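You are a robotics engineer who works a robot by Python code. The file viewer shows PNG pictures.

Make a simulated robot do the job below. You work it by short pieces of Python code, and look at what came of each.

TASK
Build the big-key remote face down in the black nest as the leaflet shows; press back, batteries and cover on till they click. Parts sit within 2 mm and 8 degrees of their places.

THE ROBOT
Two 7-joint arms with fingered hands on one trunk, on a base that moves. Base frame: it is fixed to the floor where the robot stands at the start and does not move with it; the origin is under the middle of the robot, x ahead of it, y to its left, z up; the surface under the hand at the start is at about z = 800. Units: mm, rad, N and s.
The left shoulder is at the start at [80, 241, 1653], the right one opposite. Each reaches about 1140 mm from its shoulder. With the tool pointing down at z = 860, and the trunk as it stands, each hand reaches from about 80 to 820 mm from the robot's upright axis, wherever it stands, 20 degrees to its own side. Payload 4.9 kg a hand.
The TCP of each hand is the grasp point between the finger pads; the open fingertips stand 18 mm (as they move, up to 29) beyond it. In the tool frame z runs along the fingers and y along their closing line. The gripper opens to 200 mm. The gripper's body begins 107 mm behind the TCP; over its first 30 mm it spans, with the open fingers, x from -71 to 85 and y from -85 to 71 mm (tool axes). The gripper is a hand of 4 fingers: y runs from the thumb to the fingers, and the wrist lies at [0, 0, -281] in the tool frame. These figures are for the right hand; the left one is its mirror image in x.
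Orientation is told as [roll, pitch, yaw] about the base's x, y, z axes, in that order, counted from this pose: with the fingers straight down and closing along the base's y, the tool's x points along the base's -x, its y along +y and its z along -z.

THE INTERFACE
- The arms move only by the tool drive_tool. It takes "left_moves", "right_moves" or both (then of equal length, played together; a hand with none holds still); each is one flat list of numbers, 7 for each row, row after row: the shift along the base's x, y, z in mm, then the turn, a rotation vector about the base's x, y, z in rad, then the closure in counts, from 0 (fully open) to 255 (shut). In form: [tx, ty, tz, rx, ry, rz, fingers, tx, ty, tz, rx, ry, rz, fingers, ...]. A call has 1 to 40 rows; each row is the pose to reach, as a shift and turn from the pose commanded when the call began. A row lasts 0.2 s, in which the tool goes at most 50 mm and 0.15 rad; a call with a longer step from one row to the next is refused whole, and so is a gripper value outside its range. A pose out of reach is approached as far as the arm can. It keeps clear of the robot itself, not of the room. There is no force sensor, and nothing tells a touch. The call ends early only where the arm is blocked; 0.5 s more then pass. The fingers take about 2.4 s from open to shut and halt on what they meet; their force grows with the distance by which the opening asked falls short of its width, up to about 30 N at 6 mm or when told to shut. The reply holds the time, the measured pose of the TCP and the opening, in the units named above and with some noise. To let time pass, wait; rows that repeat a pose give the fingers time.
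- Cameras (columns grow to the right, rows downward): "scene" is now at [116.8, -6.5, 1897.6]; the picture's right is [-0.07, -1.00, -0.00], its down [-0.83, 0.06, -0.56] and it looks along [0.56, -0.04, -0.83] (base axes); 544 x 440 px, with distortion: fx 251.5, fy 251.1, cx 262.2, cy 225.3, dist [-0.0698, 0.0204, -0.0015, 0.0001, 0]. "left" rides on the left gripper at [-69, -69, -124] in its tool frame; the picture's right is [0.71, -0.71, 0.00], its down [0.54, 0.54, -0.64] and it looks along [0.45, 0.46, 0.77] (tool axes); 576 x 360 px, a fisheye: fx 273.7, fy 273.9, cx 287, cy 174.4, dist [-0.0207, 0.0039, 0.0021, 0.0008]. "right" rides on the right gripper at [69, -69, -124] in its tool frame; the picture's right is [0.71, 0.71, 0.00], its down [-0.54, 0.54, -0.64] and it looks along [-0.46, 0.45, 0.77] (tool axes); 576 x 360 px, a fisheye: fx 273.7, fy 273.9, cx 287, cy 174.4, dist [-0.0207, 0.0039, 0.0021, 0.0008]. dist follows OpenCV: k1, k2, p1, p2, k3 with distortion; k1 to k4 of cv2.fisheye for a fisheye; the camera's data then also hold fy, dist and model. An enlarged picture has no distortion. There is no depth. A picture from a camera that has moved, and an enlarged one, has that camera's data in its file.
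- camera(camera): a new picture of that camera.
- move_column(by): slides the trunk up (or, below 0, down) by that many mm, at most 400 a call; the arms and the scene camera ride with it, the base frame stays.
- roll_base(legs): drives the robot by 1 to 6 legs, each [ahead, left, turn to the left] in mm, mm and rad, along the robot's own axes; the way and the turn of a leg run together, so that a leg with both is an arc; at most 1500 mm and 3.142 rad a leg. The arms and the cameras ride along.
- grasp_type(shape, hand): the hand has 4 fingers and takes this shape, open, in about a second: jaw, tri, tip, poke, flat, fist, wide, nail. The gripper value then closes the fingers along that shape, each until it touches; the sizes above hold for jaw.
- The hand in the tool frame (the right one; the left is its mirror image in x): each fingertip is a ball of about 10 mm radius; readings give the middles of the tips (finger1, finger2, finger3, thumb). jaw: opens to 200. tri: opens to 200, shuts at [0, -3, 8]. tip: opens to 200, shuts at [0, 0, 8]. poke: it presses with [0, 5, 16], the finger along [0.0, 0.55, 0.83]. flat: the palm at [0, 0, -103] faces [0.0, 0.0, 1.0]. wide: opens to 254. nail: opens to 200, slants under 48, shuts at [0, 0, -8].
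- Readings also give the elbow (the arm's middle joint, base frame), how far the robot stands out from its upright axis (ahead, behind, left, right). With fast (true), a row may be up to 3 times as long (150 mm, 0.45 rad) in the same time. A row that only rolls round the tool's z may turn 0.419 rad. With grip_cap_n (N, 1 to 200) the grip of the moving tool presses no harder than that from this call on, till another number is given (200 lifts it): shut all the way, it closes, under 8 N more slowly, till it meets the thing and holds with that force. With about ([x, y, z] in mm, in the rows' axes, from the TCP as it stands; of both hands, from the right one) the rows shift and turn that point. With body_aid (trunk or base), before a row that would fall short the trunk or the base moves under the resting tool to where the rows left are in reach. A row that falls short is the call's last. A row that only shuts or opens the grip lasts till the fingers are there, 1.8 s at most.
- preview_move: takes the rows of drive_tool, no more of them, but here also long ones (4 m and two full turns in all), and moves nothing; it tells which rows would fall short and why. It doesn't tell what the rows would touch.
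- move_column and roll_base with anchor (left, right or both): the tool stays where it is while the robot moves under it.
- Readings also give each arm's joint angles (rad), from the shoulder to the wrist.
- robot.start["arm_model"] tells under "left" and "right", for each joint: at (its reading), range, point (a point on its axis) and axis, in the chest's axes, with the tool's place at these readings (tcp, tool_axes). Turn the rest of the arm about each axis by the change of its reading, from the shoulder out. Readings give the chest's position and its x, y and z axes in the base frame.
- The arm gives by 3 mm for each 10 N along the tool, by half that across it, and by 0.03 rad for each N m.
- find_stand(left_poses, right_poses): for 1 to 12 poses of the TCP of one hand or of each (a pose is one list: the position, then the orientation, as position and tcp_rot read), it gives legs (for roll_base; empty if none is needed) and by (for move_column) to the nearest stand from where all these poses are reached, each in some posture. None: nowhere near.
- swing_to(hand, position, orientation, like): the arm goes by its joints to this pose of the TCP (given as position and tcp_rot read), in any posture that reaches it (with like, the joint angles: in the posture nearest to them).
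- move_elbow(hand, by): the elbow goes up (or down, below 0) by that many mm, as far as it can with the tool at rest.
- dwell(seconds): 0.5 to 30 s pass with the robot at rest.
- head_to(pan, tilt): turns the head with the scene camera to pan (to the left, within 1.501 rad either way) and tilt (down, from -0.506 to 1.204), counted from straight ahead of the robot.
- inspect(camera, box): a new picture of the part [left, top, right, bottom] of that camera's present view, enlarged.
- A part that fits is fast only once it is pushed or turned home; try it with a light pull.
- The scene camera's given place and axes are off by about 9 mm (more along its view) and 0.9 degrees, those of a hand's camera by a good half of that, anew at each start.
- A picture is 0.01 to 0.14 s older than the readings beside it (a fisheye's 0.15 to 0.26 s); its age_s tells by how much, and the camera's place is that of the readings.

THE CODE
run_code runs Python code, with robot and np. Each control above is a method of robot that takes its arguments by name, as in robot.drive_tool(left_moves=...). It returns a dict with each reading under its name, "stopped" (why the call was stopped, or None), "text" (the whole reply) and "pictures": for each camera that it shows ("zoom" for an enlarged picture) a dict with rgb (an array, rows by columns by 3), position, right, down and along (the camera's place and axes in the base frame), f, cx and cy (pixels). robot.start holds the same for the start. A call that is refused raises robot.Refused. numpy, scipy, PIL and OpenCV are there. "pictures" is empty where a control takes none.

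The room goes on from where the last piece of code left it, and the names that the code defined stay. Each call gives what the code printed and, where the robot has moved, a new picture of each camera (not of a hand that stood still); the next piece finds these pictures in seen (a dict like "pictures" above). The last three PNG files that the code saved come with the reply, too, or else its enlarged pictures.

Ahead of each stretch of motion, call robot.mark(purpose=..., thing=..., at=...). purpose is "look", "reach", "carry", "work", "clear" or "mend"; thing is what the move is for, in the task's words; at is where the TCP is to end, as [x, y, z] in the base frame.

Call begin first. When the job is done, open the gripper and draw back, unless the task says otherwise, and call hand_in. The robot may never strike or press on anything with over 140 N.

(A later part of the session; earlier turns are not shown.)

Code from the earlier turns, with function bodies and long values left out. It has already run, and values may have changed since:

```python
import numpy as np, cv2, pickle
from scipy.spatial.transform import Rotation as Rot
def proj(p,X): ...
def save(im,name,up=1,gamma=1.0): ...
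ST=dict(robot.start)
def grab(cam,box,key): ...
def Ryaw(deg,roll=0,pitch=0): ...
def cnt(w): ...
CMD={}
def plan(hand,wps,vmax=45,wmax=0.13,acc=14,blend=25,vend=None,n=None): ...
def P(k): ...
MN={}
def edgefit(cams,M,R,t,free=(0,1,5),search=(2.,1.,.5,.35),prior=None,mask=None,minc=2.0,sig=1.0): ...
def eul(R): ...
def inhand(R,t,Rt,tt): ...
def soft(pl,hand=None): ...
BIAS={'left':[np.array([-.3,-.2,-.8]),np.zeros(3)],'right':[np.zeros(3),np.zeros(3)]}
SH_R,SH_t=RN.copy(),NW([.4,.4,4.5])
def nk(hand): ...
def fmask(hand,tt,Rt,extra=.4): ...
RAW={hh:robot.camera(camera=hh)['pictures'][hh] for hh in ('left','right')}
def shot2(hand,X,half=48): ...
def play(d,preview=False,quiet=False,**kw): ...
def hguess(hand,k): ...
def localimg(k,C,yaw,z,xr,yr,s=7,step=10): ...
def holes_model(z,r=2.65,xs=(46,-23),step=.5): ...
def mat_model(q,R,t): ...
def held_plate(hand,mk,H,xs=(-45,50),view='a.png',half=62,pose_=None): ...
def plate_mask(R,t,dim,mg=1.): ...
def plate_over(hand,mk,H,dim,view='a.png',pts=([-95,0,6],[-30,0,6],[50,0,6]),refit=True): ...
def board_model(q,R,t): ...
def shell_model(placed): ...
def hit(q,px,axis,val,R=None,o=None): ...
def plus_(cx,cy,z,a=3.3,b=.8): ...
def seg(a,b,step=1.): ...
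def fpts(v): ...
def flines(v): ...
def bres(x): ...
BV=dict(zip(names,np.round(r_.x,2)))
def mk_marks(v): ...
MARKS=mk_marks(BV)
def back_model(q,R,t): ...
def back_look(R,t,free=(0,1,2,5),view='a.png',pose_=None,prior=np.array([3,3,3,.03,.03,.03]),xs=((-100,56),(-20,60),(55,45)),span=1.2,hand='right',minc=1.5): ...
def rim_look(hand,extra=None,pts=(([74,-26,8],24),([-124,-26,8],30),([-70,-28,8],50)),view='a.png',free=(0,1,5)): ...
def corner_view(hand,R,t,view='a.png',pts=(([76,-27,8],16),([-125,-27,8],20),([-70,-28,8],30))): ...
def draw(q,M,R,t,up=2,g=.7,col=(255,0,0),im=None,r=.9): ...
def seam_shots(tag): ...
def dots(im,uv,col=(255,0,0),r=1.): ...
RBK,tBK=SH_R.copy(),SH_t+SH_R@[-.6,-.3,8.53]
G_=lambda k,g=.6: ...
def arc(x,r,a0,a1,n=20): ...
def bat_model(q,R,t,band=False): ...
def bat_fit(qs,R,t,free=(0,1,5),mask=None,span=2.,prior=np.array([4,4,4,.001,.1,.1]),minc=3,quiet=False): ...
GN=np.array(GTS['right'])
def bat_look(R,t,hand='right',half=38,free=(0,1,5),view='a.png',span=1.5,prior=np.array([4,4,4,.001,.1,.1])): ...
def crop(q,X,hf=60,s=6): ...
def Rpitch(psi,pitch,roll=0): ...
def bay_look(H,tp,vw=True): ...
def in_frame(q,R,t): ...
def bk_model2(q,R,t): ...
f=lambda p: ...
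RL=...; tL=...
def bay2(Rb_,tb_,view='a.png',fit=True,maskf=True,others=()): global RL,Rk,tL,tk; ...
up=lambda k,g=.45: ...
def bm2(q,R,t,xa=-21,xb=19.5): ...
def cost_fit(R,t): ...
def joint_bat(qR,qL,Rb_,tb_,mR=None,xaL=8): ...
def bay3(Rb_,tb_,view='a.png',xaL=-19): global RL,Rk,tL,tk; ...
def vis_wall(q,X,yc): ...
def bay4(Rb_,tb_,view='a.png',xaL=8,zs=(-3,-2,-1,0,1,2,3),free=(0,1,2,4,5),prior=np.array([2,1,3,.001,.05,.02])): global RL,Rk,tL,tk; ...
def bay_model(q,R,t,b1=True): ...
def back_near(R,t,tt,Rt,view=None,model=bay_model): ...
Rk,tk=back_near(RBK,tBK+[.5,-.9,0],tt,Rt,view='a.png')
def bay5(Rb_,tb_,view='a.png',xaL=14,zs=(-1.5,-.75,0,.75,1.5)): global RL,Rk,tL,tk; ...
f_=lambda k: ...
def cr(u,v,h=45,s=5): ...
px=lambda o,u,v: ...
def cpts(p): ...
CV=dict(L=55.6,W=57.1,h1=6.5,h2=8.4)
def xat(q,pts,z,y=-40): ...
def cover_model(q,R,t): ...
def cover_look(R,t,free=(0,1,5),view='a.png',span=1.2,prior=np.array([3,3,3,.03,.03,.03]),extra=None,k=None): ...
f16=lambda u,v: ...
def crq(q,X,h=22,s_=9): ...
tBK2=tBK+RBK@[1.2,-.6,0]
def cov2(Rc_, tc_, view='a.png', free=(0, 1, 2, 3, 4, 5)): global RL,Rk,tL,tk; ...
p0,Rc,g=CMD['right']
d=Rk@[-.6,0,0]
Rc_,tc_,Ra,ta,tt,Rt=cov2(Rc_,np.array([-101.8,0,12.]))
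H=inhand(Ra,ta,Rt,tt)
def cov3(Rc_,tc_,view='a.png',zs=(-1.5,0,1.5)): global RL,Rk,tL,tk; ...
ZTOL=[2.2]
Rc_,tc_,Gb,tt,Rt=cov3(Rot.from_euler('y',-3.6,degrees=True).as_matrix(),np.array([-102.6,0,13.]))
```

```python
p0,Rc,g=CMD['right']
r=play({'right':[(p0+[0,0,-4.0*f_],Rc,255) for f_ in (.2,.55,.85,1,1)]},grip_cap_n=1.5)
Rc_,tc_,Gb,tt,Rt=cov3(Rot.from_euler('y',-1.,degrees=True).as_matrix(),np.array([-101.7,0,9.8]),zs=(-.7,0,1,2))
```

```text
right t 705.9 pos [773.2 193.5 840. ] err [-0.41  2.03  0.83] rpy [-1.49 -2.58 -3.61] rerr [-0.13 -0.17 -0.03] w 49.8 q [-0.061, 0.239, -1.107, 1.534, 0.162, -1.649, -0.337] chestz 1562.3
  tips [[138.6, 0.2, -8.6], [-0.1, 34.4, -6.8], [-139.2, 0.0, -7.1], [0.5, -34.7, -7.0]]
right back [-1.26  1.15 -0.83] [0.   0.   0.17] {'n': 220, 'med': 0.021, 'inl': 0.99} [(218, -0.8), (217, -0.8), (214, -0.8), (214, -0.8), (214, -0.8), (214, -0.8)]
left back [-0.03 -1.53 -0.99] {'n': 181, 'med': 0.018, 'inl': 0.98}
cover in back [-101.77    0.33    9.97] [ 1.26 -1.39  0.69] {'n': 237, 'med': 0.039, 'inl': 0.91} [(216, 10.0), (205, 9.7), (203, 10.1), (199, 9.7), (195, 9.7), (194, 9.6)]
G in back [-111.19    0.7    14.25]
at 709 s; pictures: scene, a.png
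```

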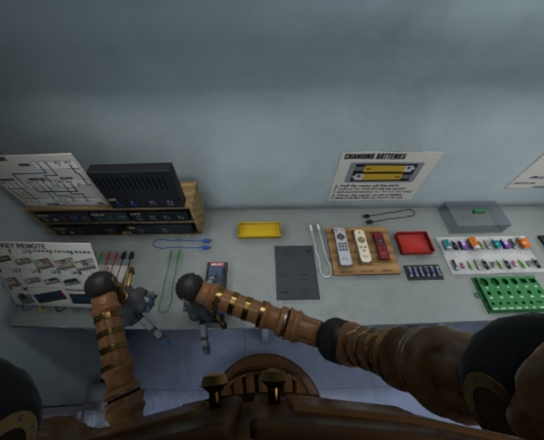

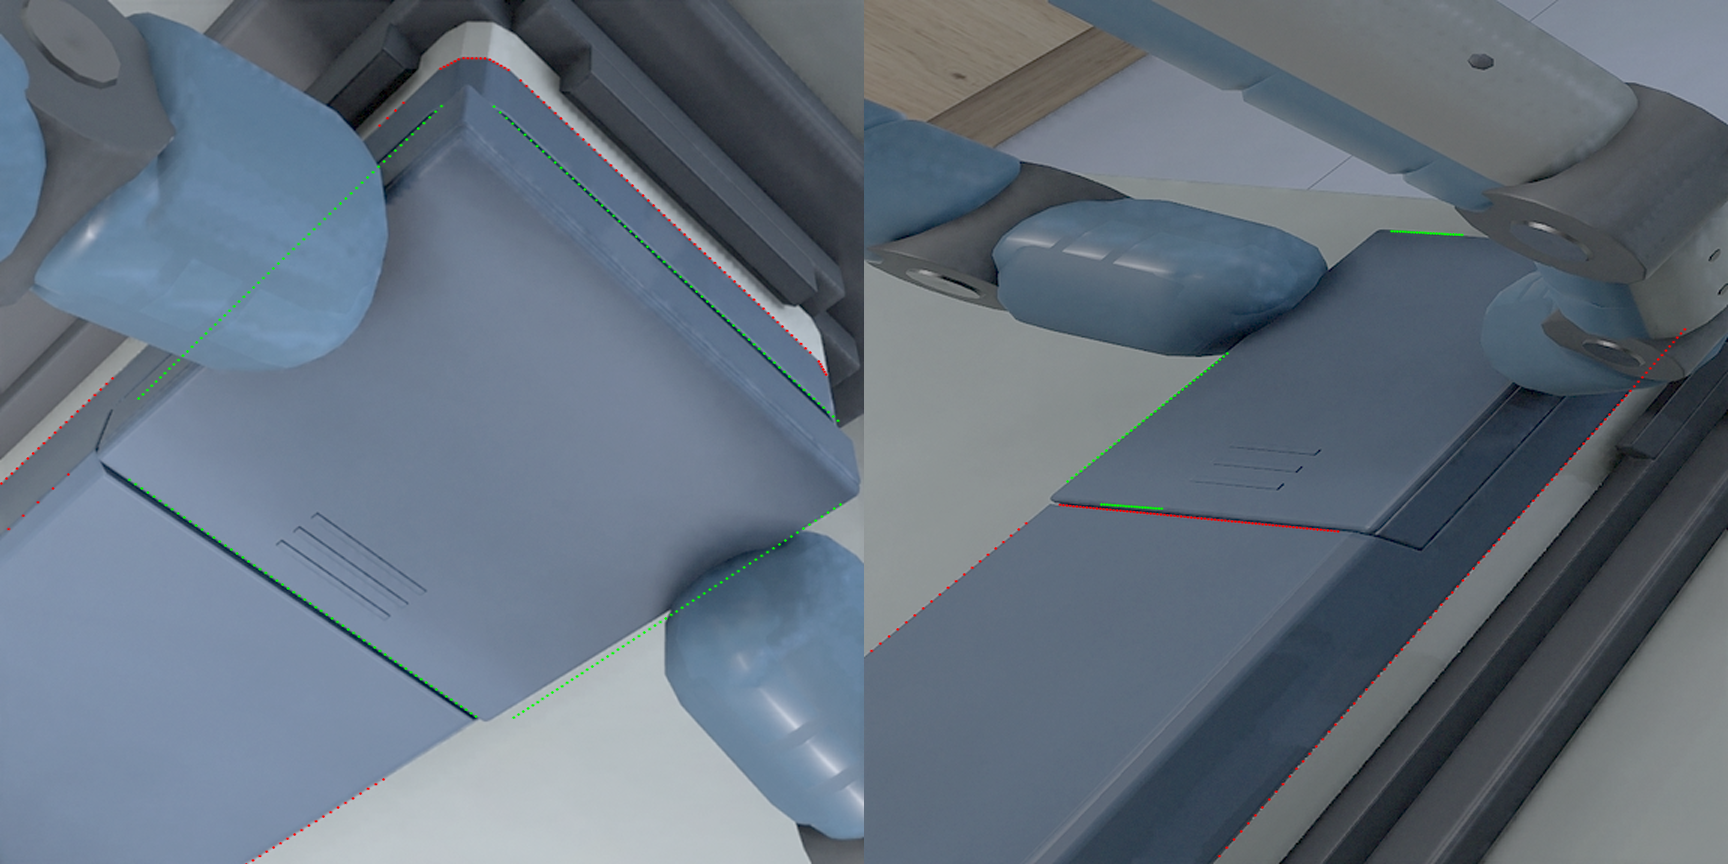

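```python
p0,Rc,g=CMD['right']; Rh=Rpitch(-3.0,-5); g=cnt(55)
d=Rk@(np.array([-101.4,0,28.])-Gb); p1=p0+d+(Rc@GN-Rh@GN); rv=Rot.from_matrix(Rh@Rc.T).as_rotvec()
robot.mark(purpose='clear',thing='cover',at=[float(v) for v in p1])
play({'right':[(p0,Rc,g)]},grip_cap_n=1.5,quiet=True)
rows=[(p0+(p1-p0)*np.array([fr,fr,fz]),Rot.from_rotvec(rv*fr).as_matrix()@Rc,g) for fz,fr in ((.12,0),(.45,.15),(.8,.5),(1,.85),(1,1))]
r=play({'right':rows},grip_cap_n=3)
Rc_,tc_,Gb,tt,Rt=cov3(np.eye(3),np.array([-101.7,0,9.5]),zs=(-.5,0,.5))
```

```text
right t 712.9 pos [783.1 191.8 852.9] err [-0.08  1.64  0.04] rpy [-0.29 -4.81 -3.15] rerr [-0.27  0.2  -0.18] w 54.2 q [-0.031, 0.22, -1.115, 1.581, 0.115, -1.649, -0.363] chestz 1562.3
  tips [[146.9, -0.5, -13.0], [0.3, 36.4, -3.0], [-145.4, 0.1, -11.6], [0.1, -37.6, -3.2]]
right back [-0.58  0.24 -0.62] [ 0.    0.   -0.12] {'n': 271, 'med': 0.024, 'inl': 0.99} [(268, -0.6), (268, -0.6), (268, -0.6), (267, -0.6), (267, -0.6), (267, -0.6)]
left back [ 0.24 -0.97 -0.95] {'n': 192, 'med': 0.017, 'inl': 1.0}
cover in back [-101.11   -0.08    9.45] [ 0.73 -1.4   0.41] {'n': 260, 'med': 0.069, 'inl': 0.83} [(216, 9.4), (214, 11.5), (213, 9.9), (212, 9.7), (212, 9.7), (211, 9.6)]
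G in back [-102.06    0.46   27.42]
at 713 s; pictures: scene, right, a.png
```

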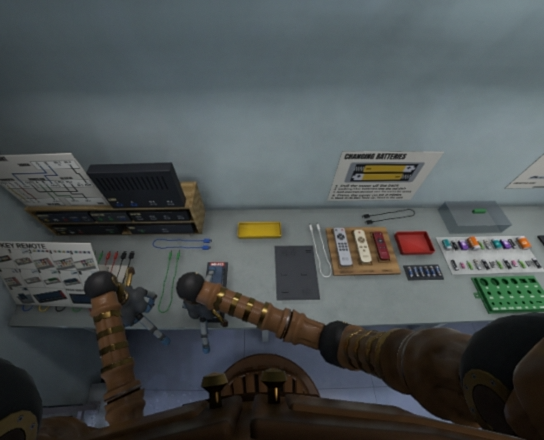

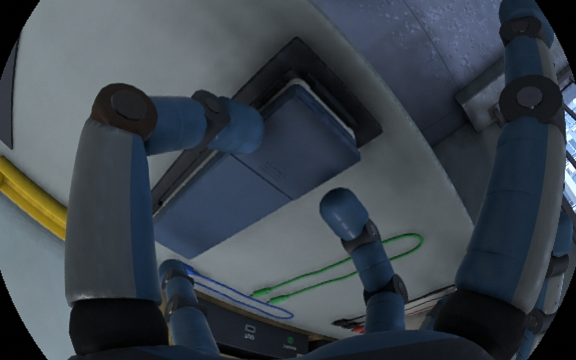

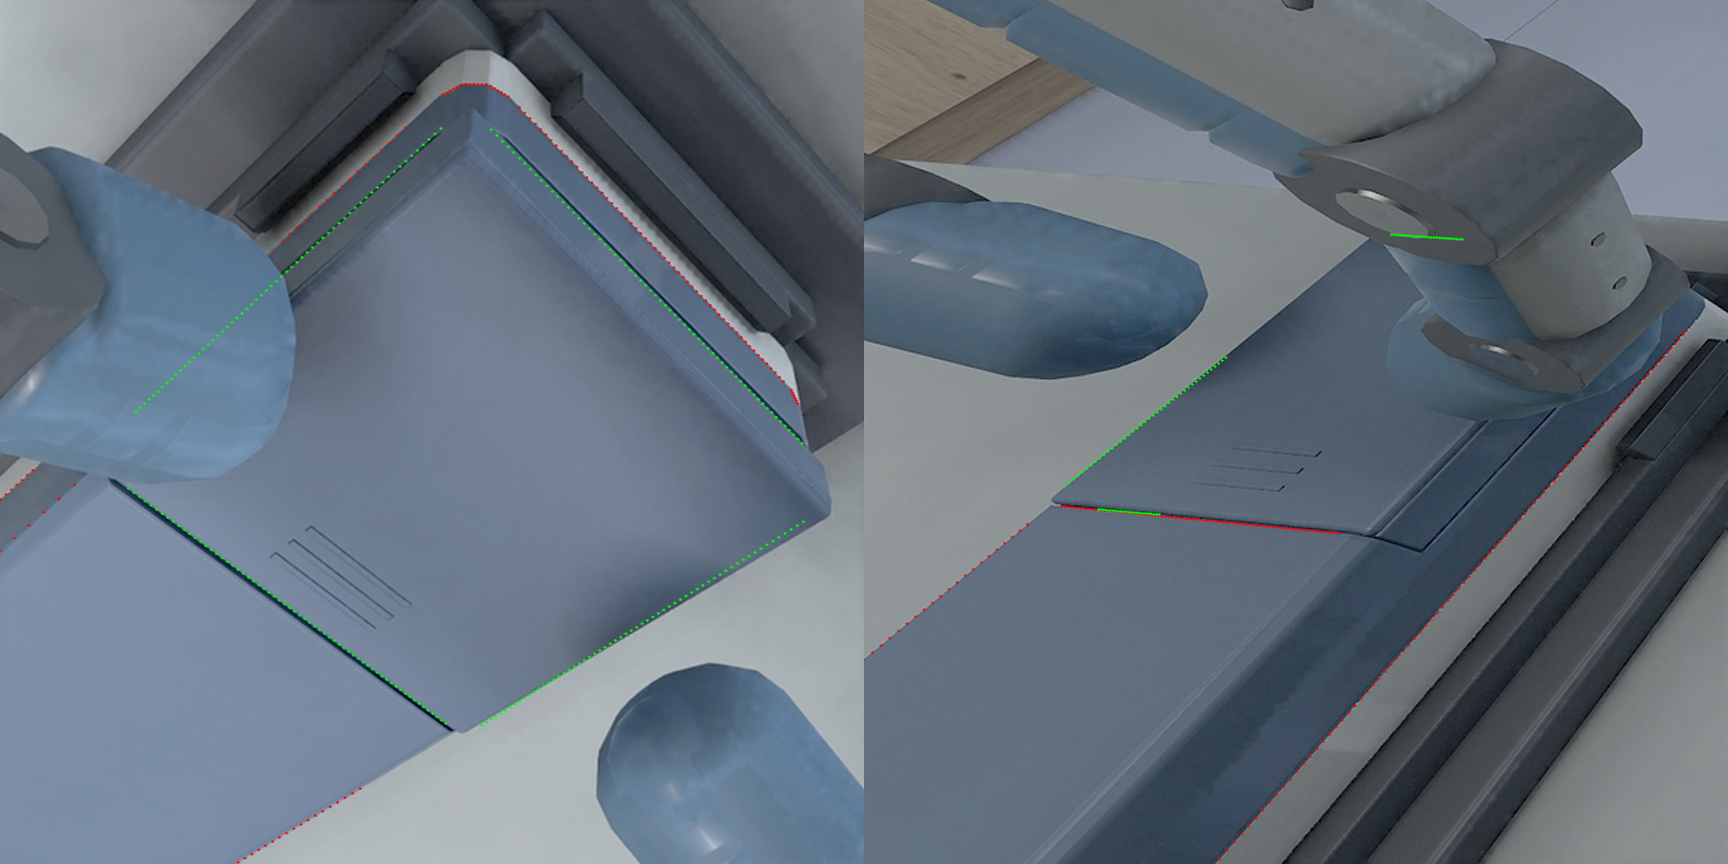

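```python
BOX=None
def seam_left():
    global BOX
    if BOX is None:
        tt_=CMD['left'][0]+BIAS['left'][0]; R_=CMD['left'][1]; m,Rm=MN['left']; p0=dict(RAW['left']); p0['position']=tt_+R_@m; p0['right'],p0['down'],p0['along']=(R_@Rm).T
        u,v=proj(p0,tL+RL@[-82,26,12])[0]; BOX=[u-13,v-13,u+13,v+13]
    k=nk('left'); grab('left',BOX,k); return G_(k,.45)[::-1,::-1]
SA=seam_left()
p1,Rh,g=CMD['right']
robot.mark(purpose='work',thing='cover',at=[float(v) for v in p1+[0,0,-21]])
r=play({'right':[(p1+[0,0,-1],Rh,cnt(6))]},grip_cap_n=200,quiet=True)
r=play({'right':[(p1+[0,0,-z_],Rh,255) for z_ in (3,6,9,12,15,18,20,21,21)]},grip_cap_n=3)
SB=seam_left(); p2=CMD['right'][0].copy()
r=play({'right':[(p2+[0,0,z_],Rh,255) for z_ in (4,10,16,20)]+[(p2+[0,0,21],Rh,cnt(55))]},grip_cap_n=200)
SC=seam_left(); save(np.hstack([SA,SB,SC]),'b.png')
Rc_,tc_,Gb,tt,Rt=cov3(np.eye(3),np.array([-101.5,0,9.3]),zs=(-.3,0,.3))
```

```text
right t 715.9 pos [782.9 192.2 840.5] err [-0.28  2.04  8.64] rpy [-0.17 -4.81 -3.15] rerr [-0.16  0.2  -0.17] w 0.0 q [-0.038, 0.22, -1.112, 1.548, 0.115, -1.618, -0.365] chestz 1563.1
  tips [[132.1, 0.4, -1.7], [-0.3, 5.8, -10.5], [-132.4, 0.4, -3.3], [-0.3, -8.5, -9.7]]
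right t 717.9 pos [782.7 192.  852.4] err [-0.48  1.84 -0.46] rpy [-0.29 -4.81 -3.15] rerr [-0.27  0.2  -0.18] w 31.0 q [-0.033, 0.215, -1.11, 1.585, 0.108, -1.651, -0.368] chestz 1562.8
  tips [[139.1, -0.4, -7.8], [0.2, 29.7, -4.8], [-140.7, -0.3, -8.9], [-0.2, -31.5, -4.1]]
right back [-0.12  0.77 -1.26] [ 0.    0.   -0.11] {'n': 236, 'med': 0.021, 'inl': 1.0} [(236, -1.3), (236, -1.3), (236, -1.3), (236, -1.3), (236, -1.3), (235, -1.3)]
left back [ 0.1  -1.16 -0.76] {'n': 192, 'med': 0.018, 'inl': 1.0}
cover in back [-101.73    0.19   10.12] [ 1.77 -1.62  0.93] {'n': 234, 'med': 0.074, 'inl': 0.83} [(194, 10.1), (193, 10.0), (191, 10.2), (189, 10.3), (188, 10.1), (187, 10.2)]
G in back [-102.77   -0.17   27.45]
at 718 s; pictures: scene, b.png, a.png
```

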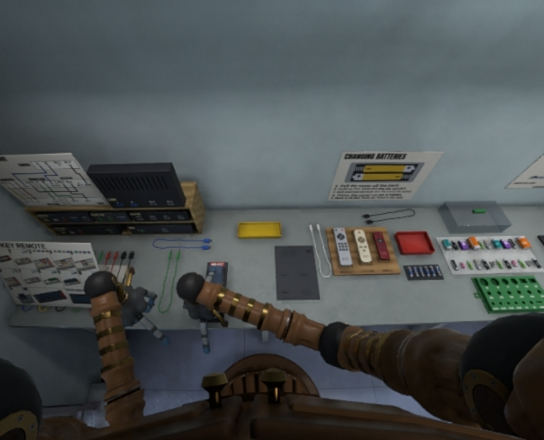

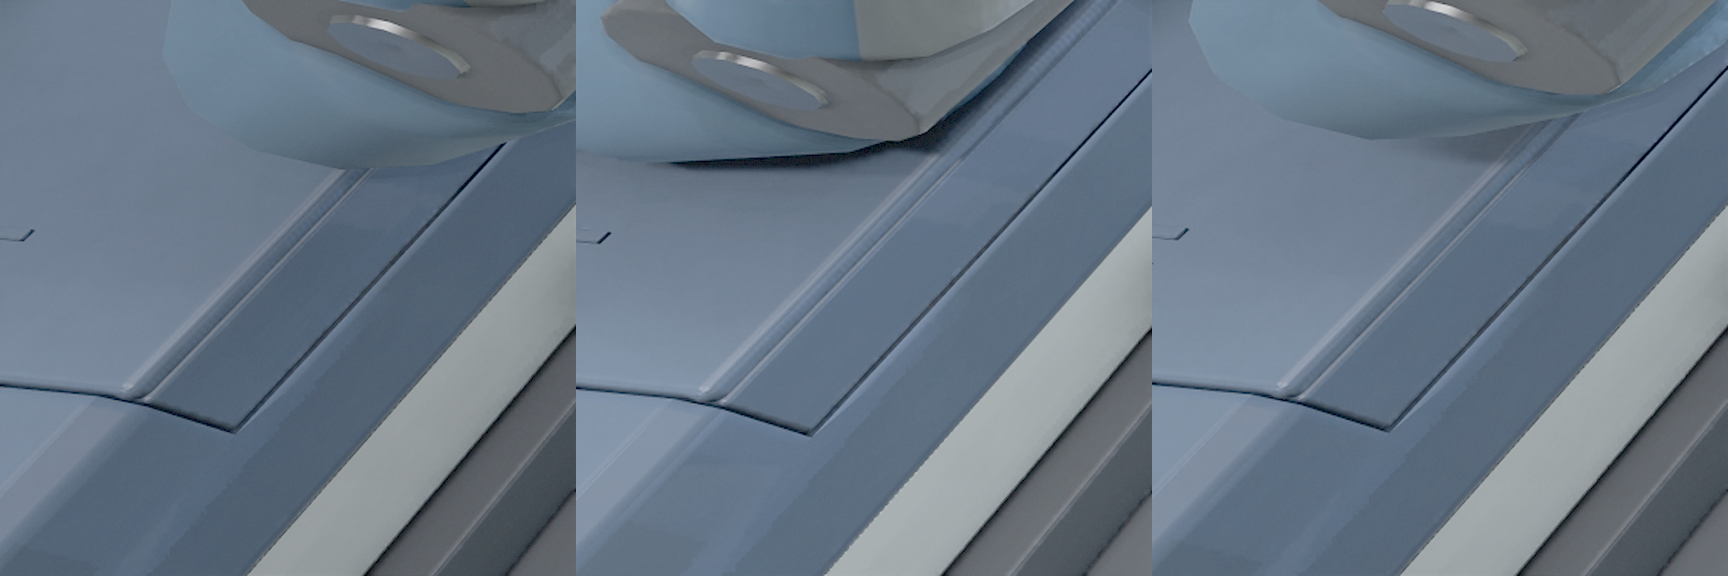

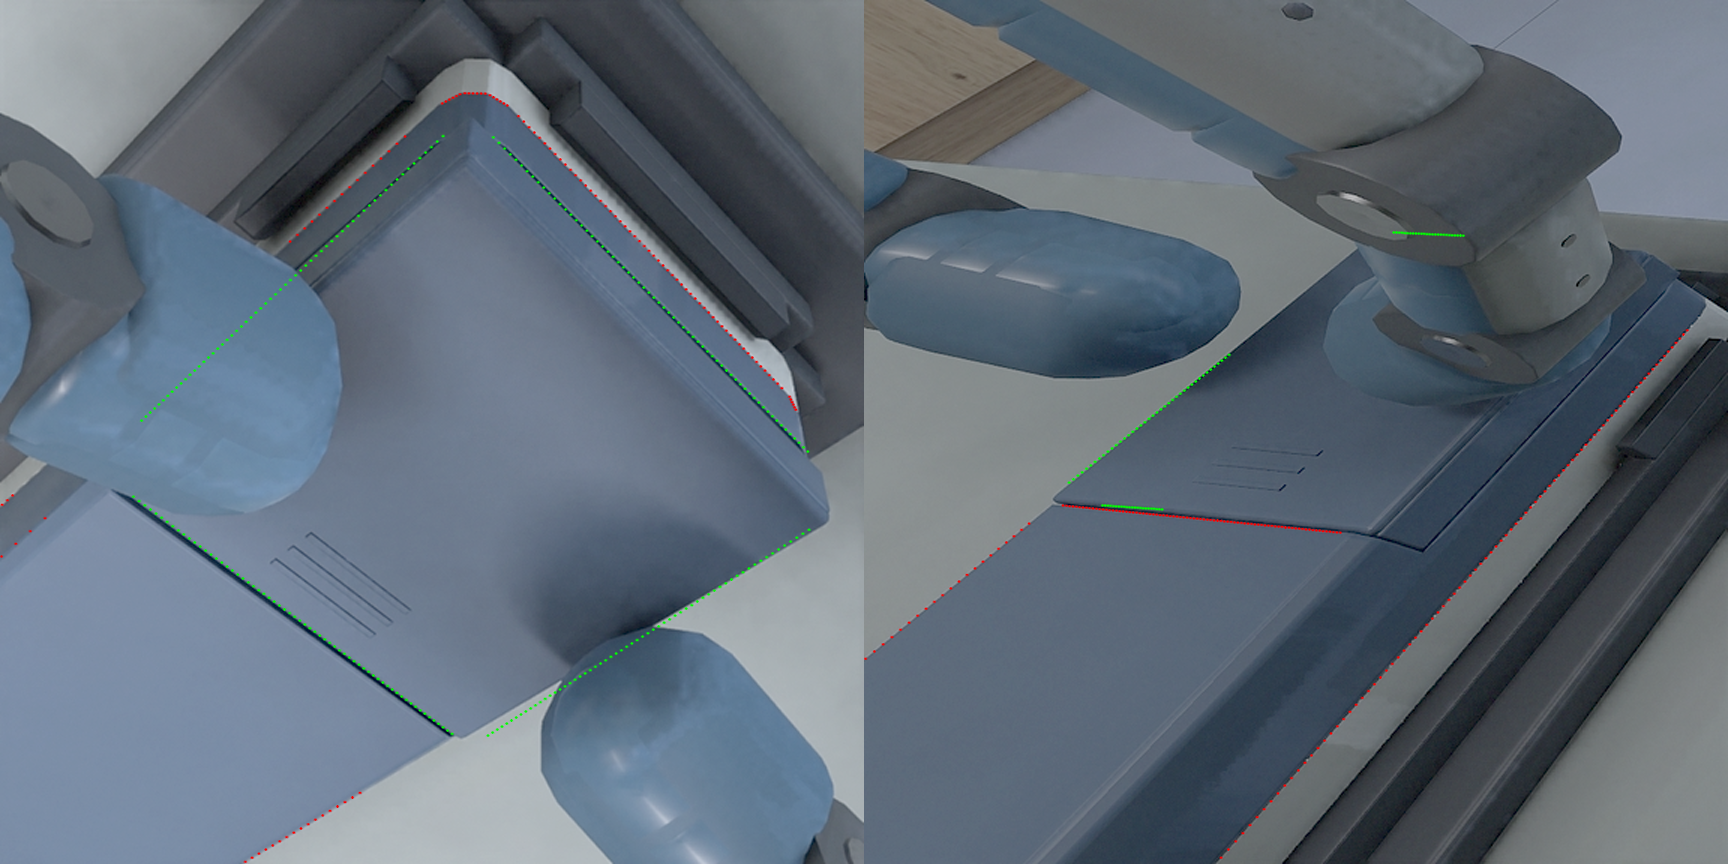

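```python
p0,Rc,g=CMD['right']; d=Rk@(np.array([-103.,0,13.8])-Gb); tg=p0+d
robot.mark(purpose='reach',thing='cover',at=[float(v) for v in tg])
r=play({'right':[(p0,Rc,g)]},grip_cap_n=200)
if ST['right_gripper_width']>52:
    r=play({'right':[(p0+d*np.array([1,1,f_]),Rc,g) for f_ in (.15,.5,.85,1)]+[(tg,Rc,255)]*2},grip_cap_n=3)
    SA=seam_left()
    robot.mark(purpose='work',thing='cover',at=[float(v) for v in tg+[0,0,3.5]])
    r=play({'right':[(tg+[0,0,z_],Rc,255) for z_ in (.5,1.2,2.2,3.2,4)]},grip_cap_n=3)
    SB=seam_left(); save(np.hstack([SA,SB]),'b.png')
    k=shot2('right',tk+Rk@[-105,0,12],74); save(cv2.resize(G_(k,.55),None,fx=1.5,fy=1.5),'a.png')
```

```text
right t 718.7 pos [782.5 191.9 852.2] err [-0.68  1.74 -0.66] rpy [-0.29 -4.81 -3.15] rerr [-0.27  0.2  -0.18] w 54.0 q [-0.033, 0.215, -1.11, 1.585, 0.108, -1.651, -0.368] chestz 1562.8
  tips [[145.9, -0.5, -13.5], [0.1, 37.2, -2.5], [-146.0, 0.1, -12.9], [-0.4, -36.5, -2.5]]
right t 720.5 pos [783.8 192.  840.6] err [0.84 1.66 1.38] rpy [-0.29 -4.93 -3.15] rerr [-0.28  0.09 -0.18] w 53.8 q [-0.042, 0.216, -1.108, 1.55, 0.11, -1.62, -0.365] chestz 1562.8
  tips [[133.9, -0.3, -2.6], [0.2, 36.1, -3.9], [-132.9, 0.4, -2.9], [-0.5, -36.2, -3.7]]
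right t 722.6 pos [782.4 191.4 842. ] err [-0.56  1.06 -1.22] rpy [-0.29 -4.81 -3.15] rerr [-0.27  0.2  -0.18] w 53.3 q [-0.038, 0.215, -1.107, 1.557, 0.11, -1.625, -0.367] chestz 1562.8
  tips [[131.3, 0.2, -1.9], [-0.6, 35.1, -3.4], [-131.4, 0.6, -2.0], [-0.5, -36.2, -3.7]]
at 724 s; pictures: scene, right, b.png, a.png
```

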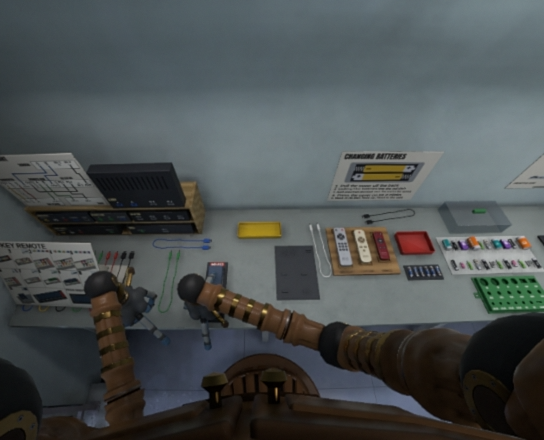

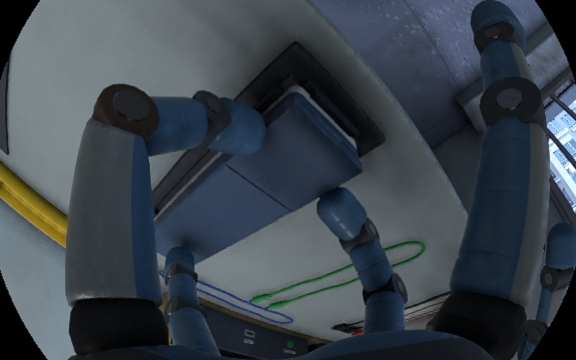

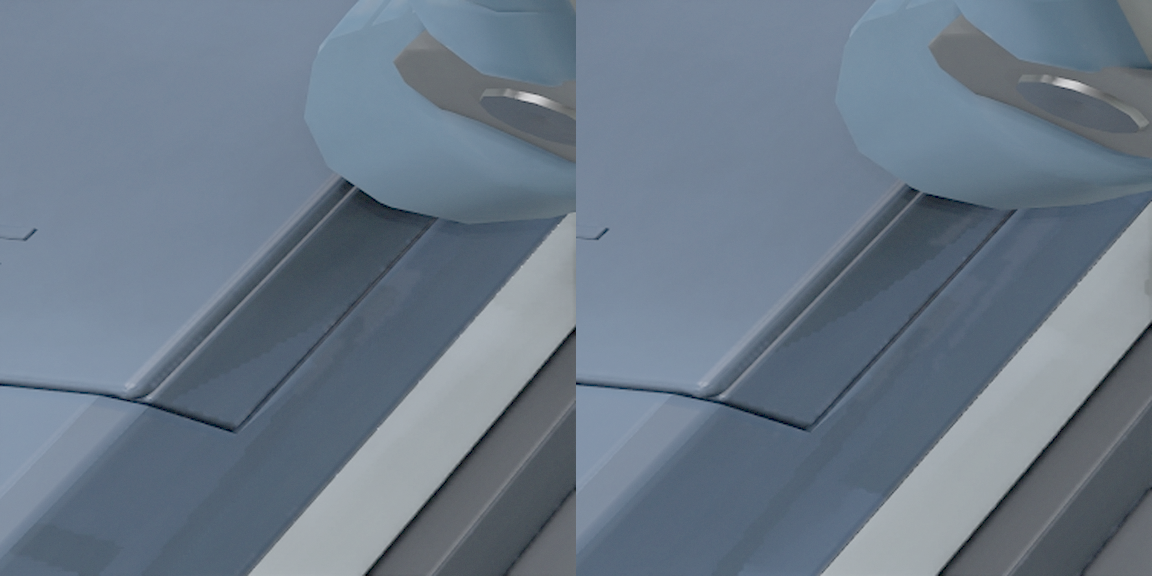

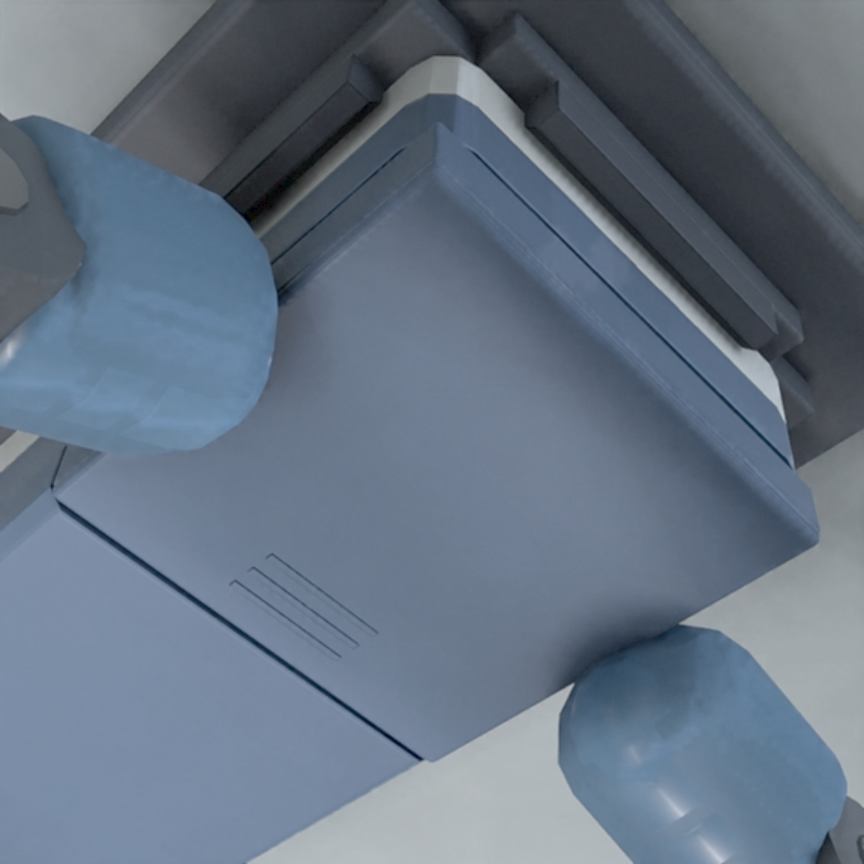

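```python
Rc_,tc_,Gb,tt,Rt=cov3(np.eye(3),np.array([-101.5,0,9.3]),zs=(0,),view='a.png')
zb=Gb[2]+4+3.0; print('ball centre now at',zb)
p0,Rc,g=CMD['right']; d=Rk@np.array([0,-Gb[1],15.0-zb]); tg=p0+d; g=cnt(61); print(d)
robot.mark(purpose='reach',thing='cover',at=[float(v) for v in tg])
r=play({'right':[(p0,Rc,g)]},grip_cap_n=200,quiet=True)
r=play({'right':[(p0+d*np.array([1,1,f_]),Rc,g) for f_ in (.2,.55,.88,1)]+[(tg,Rc,255)]*2},grip_cap_n=2)
SA=seam_left()
robot.mark(purpose='work',thing='cover',at=[float(v) for v in tg+[0,0,4]])
r=play({'right':[(tg+[0,0,z_],Rc,255) for z_ in (.6,1.5,2.7,3.8,4.5)]},grip_cap_n=2)
SB=seam_left(); save(np.hstack([SA,SB]),'b.png')
k=shot2('right',tk+Rk@[-105,0,12],74); save(cv2.resize(G_(k,.55),None,fx=1.5,fy=1.5),'a.png')
```

```text
right back [-1.07  0.4  -0.53] [0.   0.   0.06] {'n': 229, 'med': 0.018, 'inl': 1.0} [(229, -0.5), (229, -0.5), (229, -0.5), (229, -0.5), (229, -0.5), (228, -0.5)]
left back [ 0.03 -1.2  -0.89] {'n': 170, 'med': 0.016, 'inl': 1.0}
cover in back [-101.02   -0.09    9.22] [ 0.54 -1.64  0.21] {'n': 243, 'med': 0.05, 'inl': 0.88} [(214, 9.2), (214, 9.2), (208, 9.2), (197, 9.1), (192, 9.1), (181, 9.6)]
G in back [-102.36    0.52   17.19]
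ball centre now at 24.191887777148278
[-0.03 -0.52 -9.19]
right t 734.0 pos [781.7 192.4 833. ] err [-1.23  2.58 -1.03] rpy [-0.29 -4.81 -3.15] rerr [-0.27  0.2  -0.18] w 58.6 q [-0.042, 0.213, -1.107, 1.536, 0.108, -1.604, -0.368] chestz 1562.8
  tips [[138.1, -0.3, -7.0], [-0.9, 39.2, 0.1], [-138.8, 0.2, -7.0], [-0.1, -36.6, -3.5]]
right t 735.8 pos [782.8 192.1 838.4] err [-0.13  2.28 -0.13] rpy [-0.17 -4.81 -3.15] rerr [-0.16  0.2  -0.17] w 57.9 q [-0.038, 0.211, -1.107, 1.548, 0.106, -1.614, -0.368] chestz 1562.8
  tips [[136.2, 0.7, -6.2], [-0.9, 39.2, 0.1], [-137.5, -0.3, -6.4], [-0.1, -36.6, -3.5]]
at 737 s; pictures: scene, right, b.png, a.png
```

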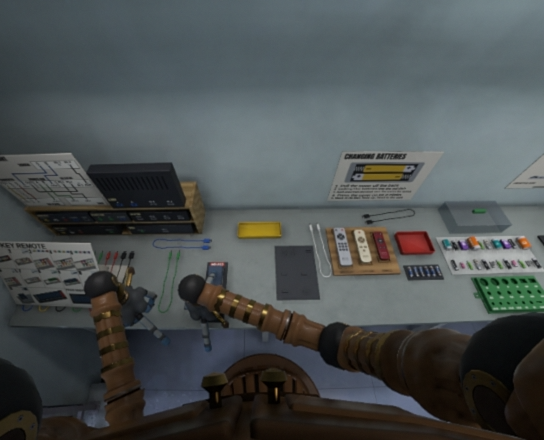

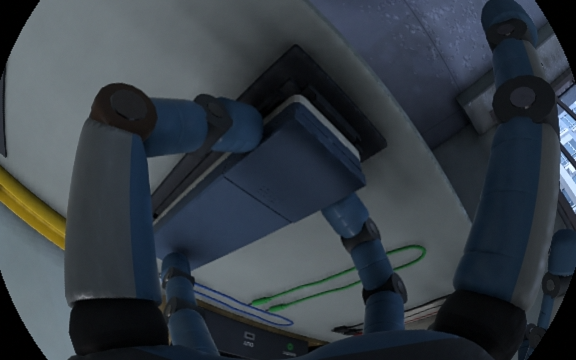

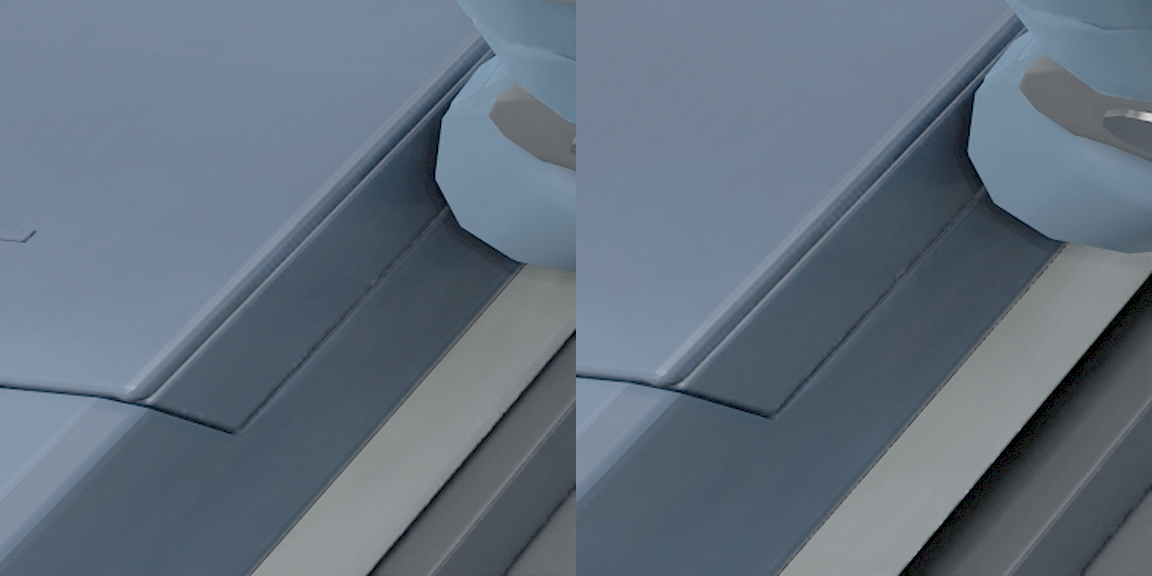

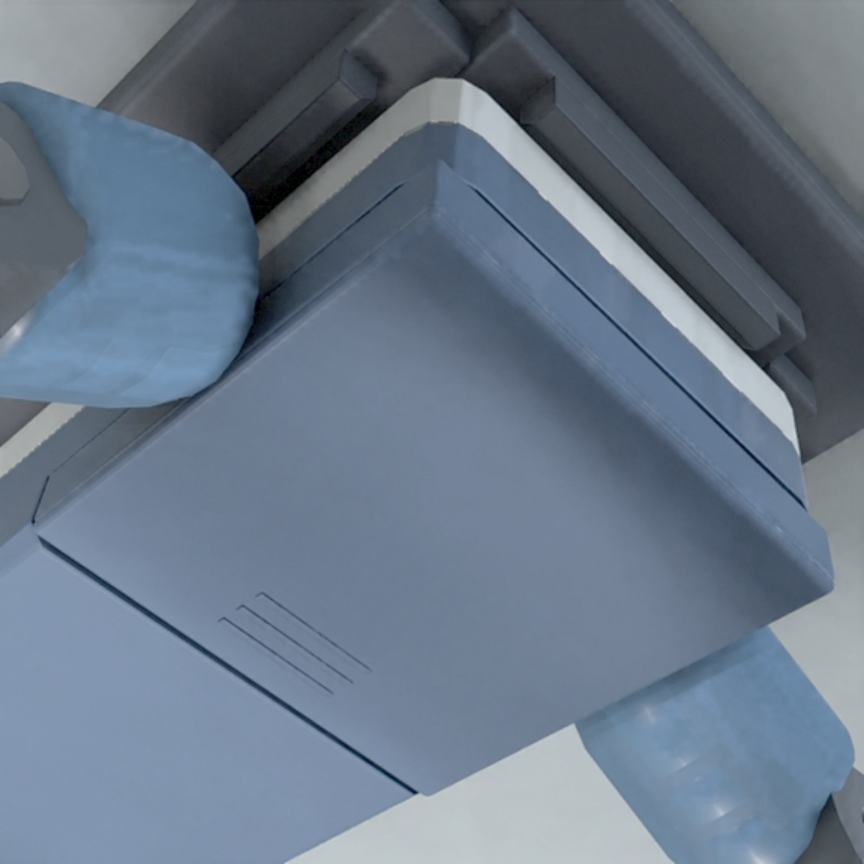

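```python
p0,Rc,g=CMD['right']
robot.mark(purpose='work',thing='cover',at=[float(v) for v in p0+[0,0,-5]])
r=play({'right':[(p0+[0,0,-z_],Rc,255) for z_ in (1,2.5,4,4.8,5)]},grip_cap_n=2)
SB=seam_left(); p1=CMD['right'][0].copy()
save(np.hstack([SA,SB]),'b.png')
k=shot2('right',tk+Rk@[-105,0,12],74); save(cv2.resize(G_(k,.55),None,fx=1.5,fy=1.5),'a.png')
```

```text
right t 738.7 pos [782.  191.  833.3] err [-0.93  1.18 -0.23] rpy [-0.29 -4.81 -3.15] rerr [-0.27  0.2  -0.18] w 58.0 q [-0.042, 0.211, -1.105, 1.538, 0.106, -1.604, -0.368] chestz 1562.8
  tips [[136.2, 0.7, -6.2], [-0.9, 39.2, 0.1], [-137.5, -0.3, -6.4], [-0.1, -36.6, -3.5]]
at 740 s; pictures: scene, right, b.png, a.png
```

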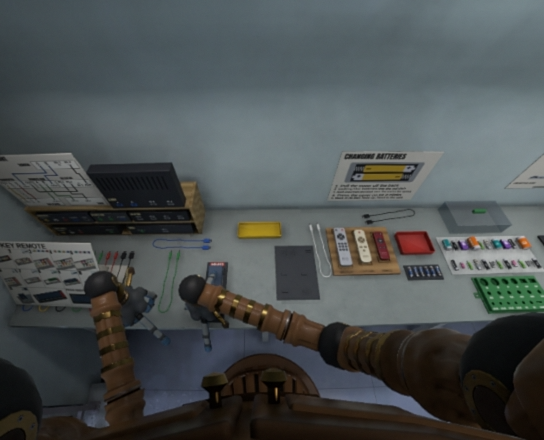

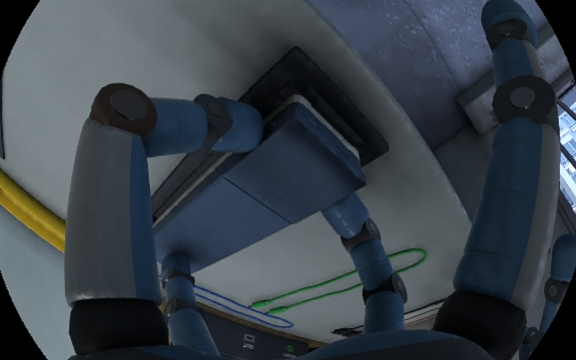

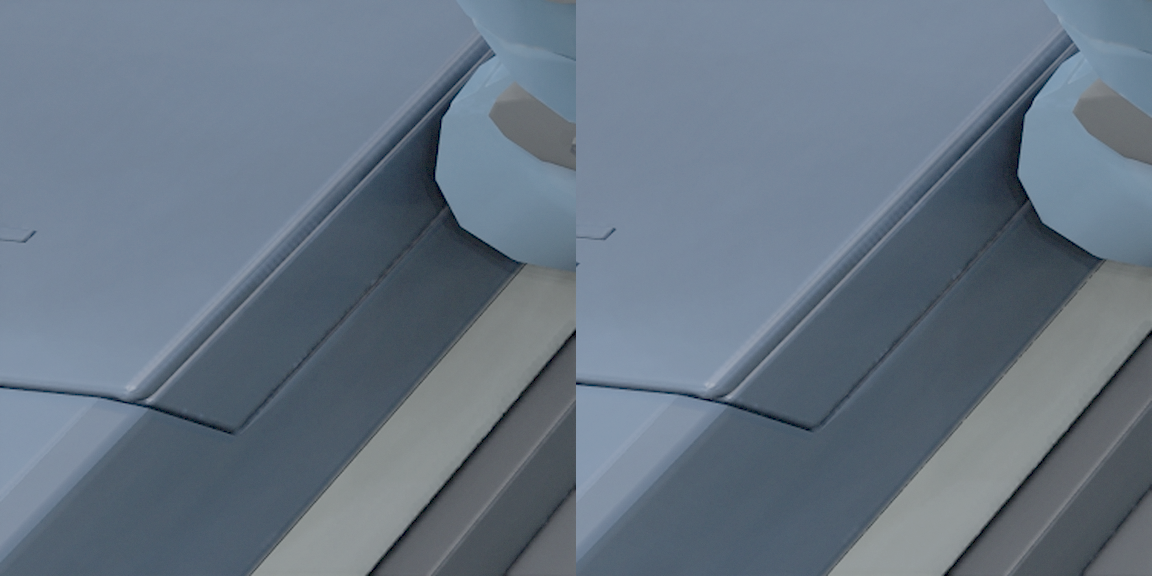

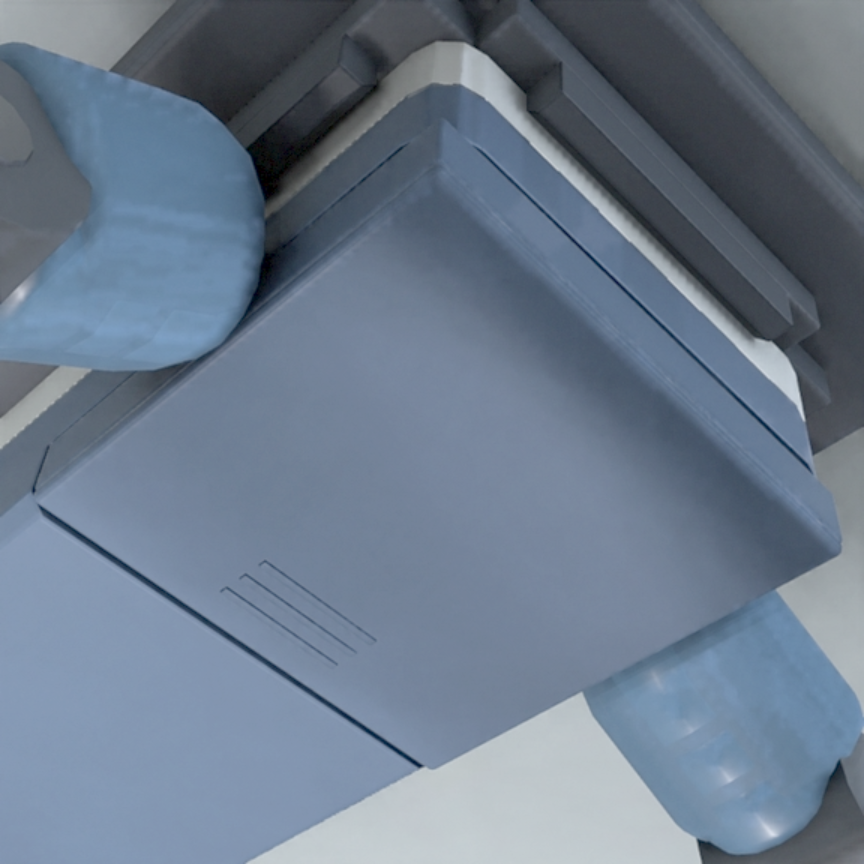

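```python
p1,Rc,g=CMD['right']; pL,RcL,gL=CMD['left']
endR=np.array([730.,-10,960]); endL=np.array([730.,420,950])
robot.mark(purpose='clear',thing='big-key remote',at=[float(v) for v in endR])
play({'right':[(p1,Rc,cnt(64))]},grip_cap_n=2,quiet=True)
pl=soft(plan('right',[(p1+[0,0,50],None,cnt(64)),(p1+[-8,-30,95],None,cnt(90)),(endR,Ryaw(-3),0)],vmax=42,acc=12,vend=8,blend=22),'right'); n=len(pl)
ss=[(lambda x:x*x*(3-2*x))((i+1)/n) for i in range(n)]
plL=[(pL+(endL-pL)*f_,RcL,gL+(cnt(110)-gL)*max(0,(f_-.3)/.7)) for f_ in ss]
print([np.round(r_[0]).tolist()+[round(float(r_[2]))] for r_ in pl])
r=play({'right':pl,'left':plL},grip_cap_n=200)
r=robot.camera(camera='scene')
u,v=proj(dict(RAW['scene']),SH_t+SH_R@[-25,0,10])[0]; ks=nk('scene'); grab('scene',[u-45,v-40,u+45,v+40],ks); save(cv2.resize(G_(ks,.55),None,fx=2,fy=2,interpolation=cv2.INTER_CUBIC),'a.png')
kr=shot2('right',SH_t+SH_R@[-25,0,10],75); save(cv2.resize(G_(kr,.55),None,fx=1.8,fy=1.8,interpolation=cv2.INTER_CUBIC),'b.png')
```

```text
[[783.0, 190.0, 844.0, 173], [783.0, 190.0, 865.0, 173], [781.0, 182.0, 894.0, 166], [775.0, 160.0, 923.0, 142], [766.0, 126.0, 935.0, 112], [756.0, 89.0, 942.0, 82], [747.0, 56.0, 948.0, 55], [741.0, 30.0, 953.0, 33], [735.0, 10.0, 956.0, 17], [732.0, -3.0, 959.0, 6], [730.0, -9.0, 960.0, 0], [730.0, -10.0, 960.0, 0], [730.0, -10.0, 960.0, 0]]
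right t 744.9 pos [729.9  -7.8 960.4] err [-0.1  2.2  0.4] rpy [ 0.11 -0.17 -3.09] rerr [ 0.11 -0.18 -0.09] w 181.0 q [0.175, -0.318, -0.696, 2.199, -0.215, -1.939, -1.096] chestz 1563.7
  tips [[145.1, -0.6, -13.6], [0.2, 104.7, 8.1], [-145.8, 0.2, -12.5], [0.3, -105.2, 9.5]]
left t 744.9 pos [729.6 416.8 946.3] err [-0.4 -3.2 -3.7] rpy [ 0.23  0.   46.52] rerr [0.16 0.17 0.05] w 96.5 q [-0.086, -0.363, 0.473, 2.236, 0.168, -1.904, 2.075] chestz 1563.7
  tips [[-144.2, 0.0, -10.8], [-0.3, 57.2, 8.2], [145.8, -0.1, -12.3], [-0.1, -59.2, 8.0]]
at 745 s; pictures: scene, right, left, a.png, b.png
```

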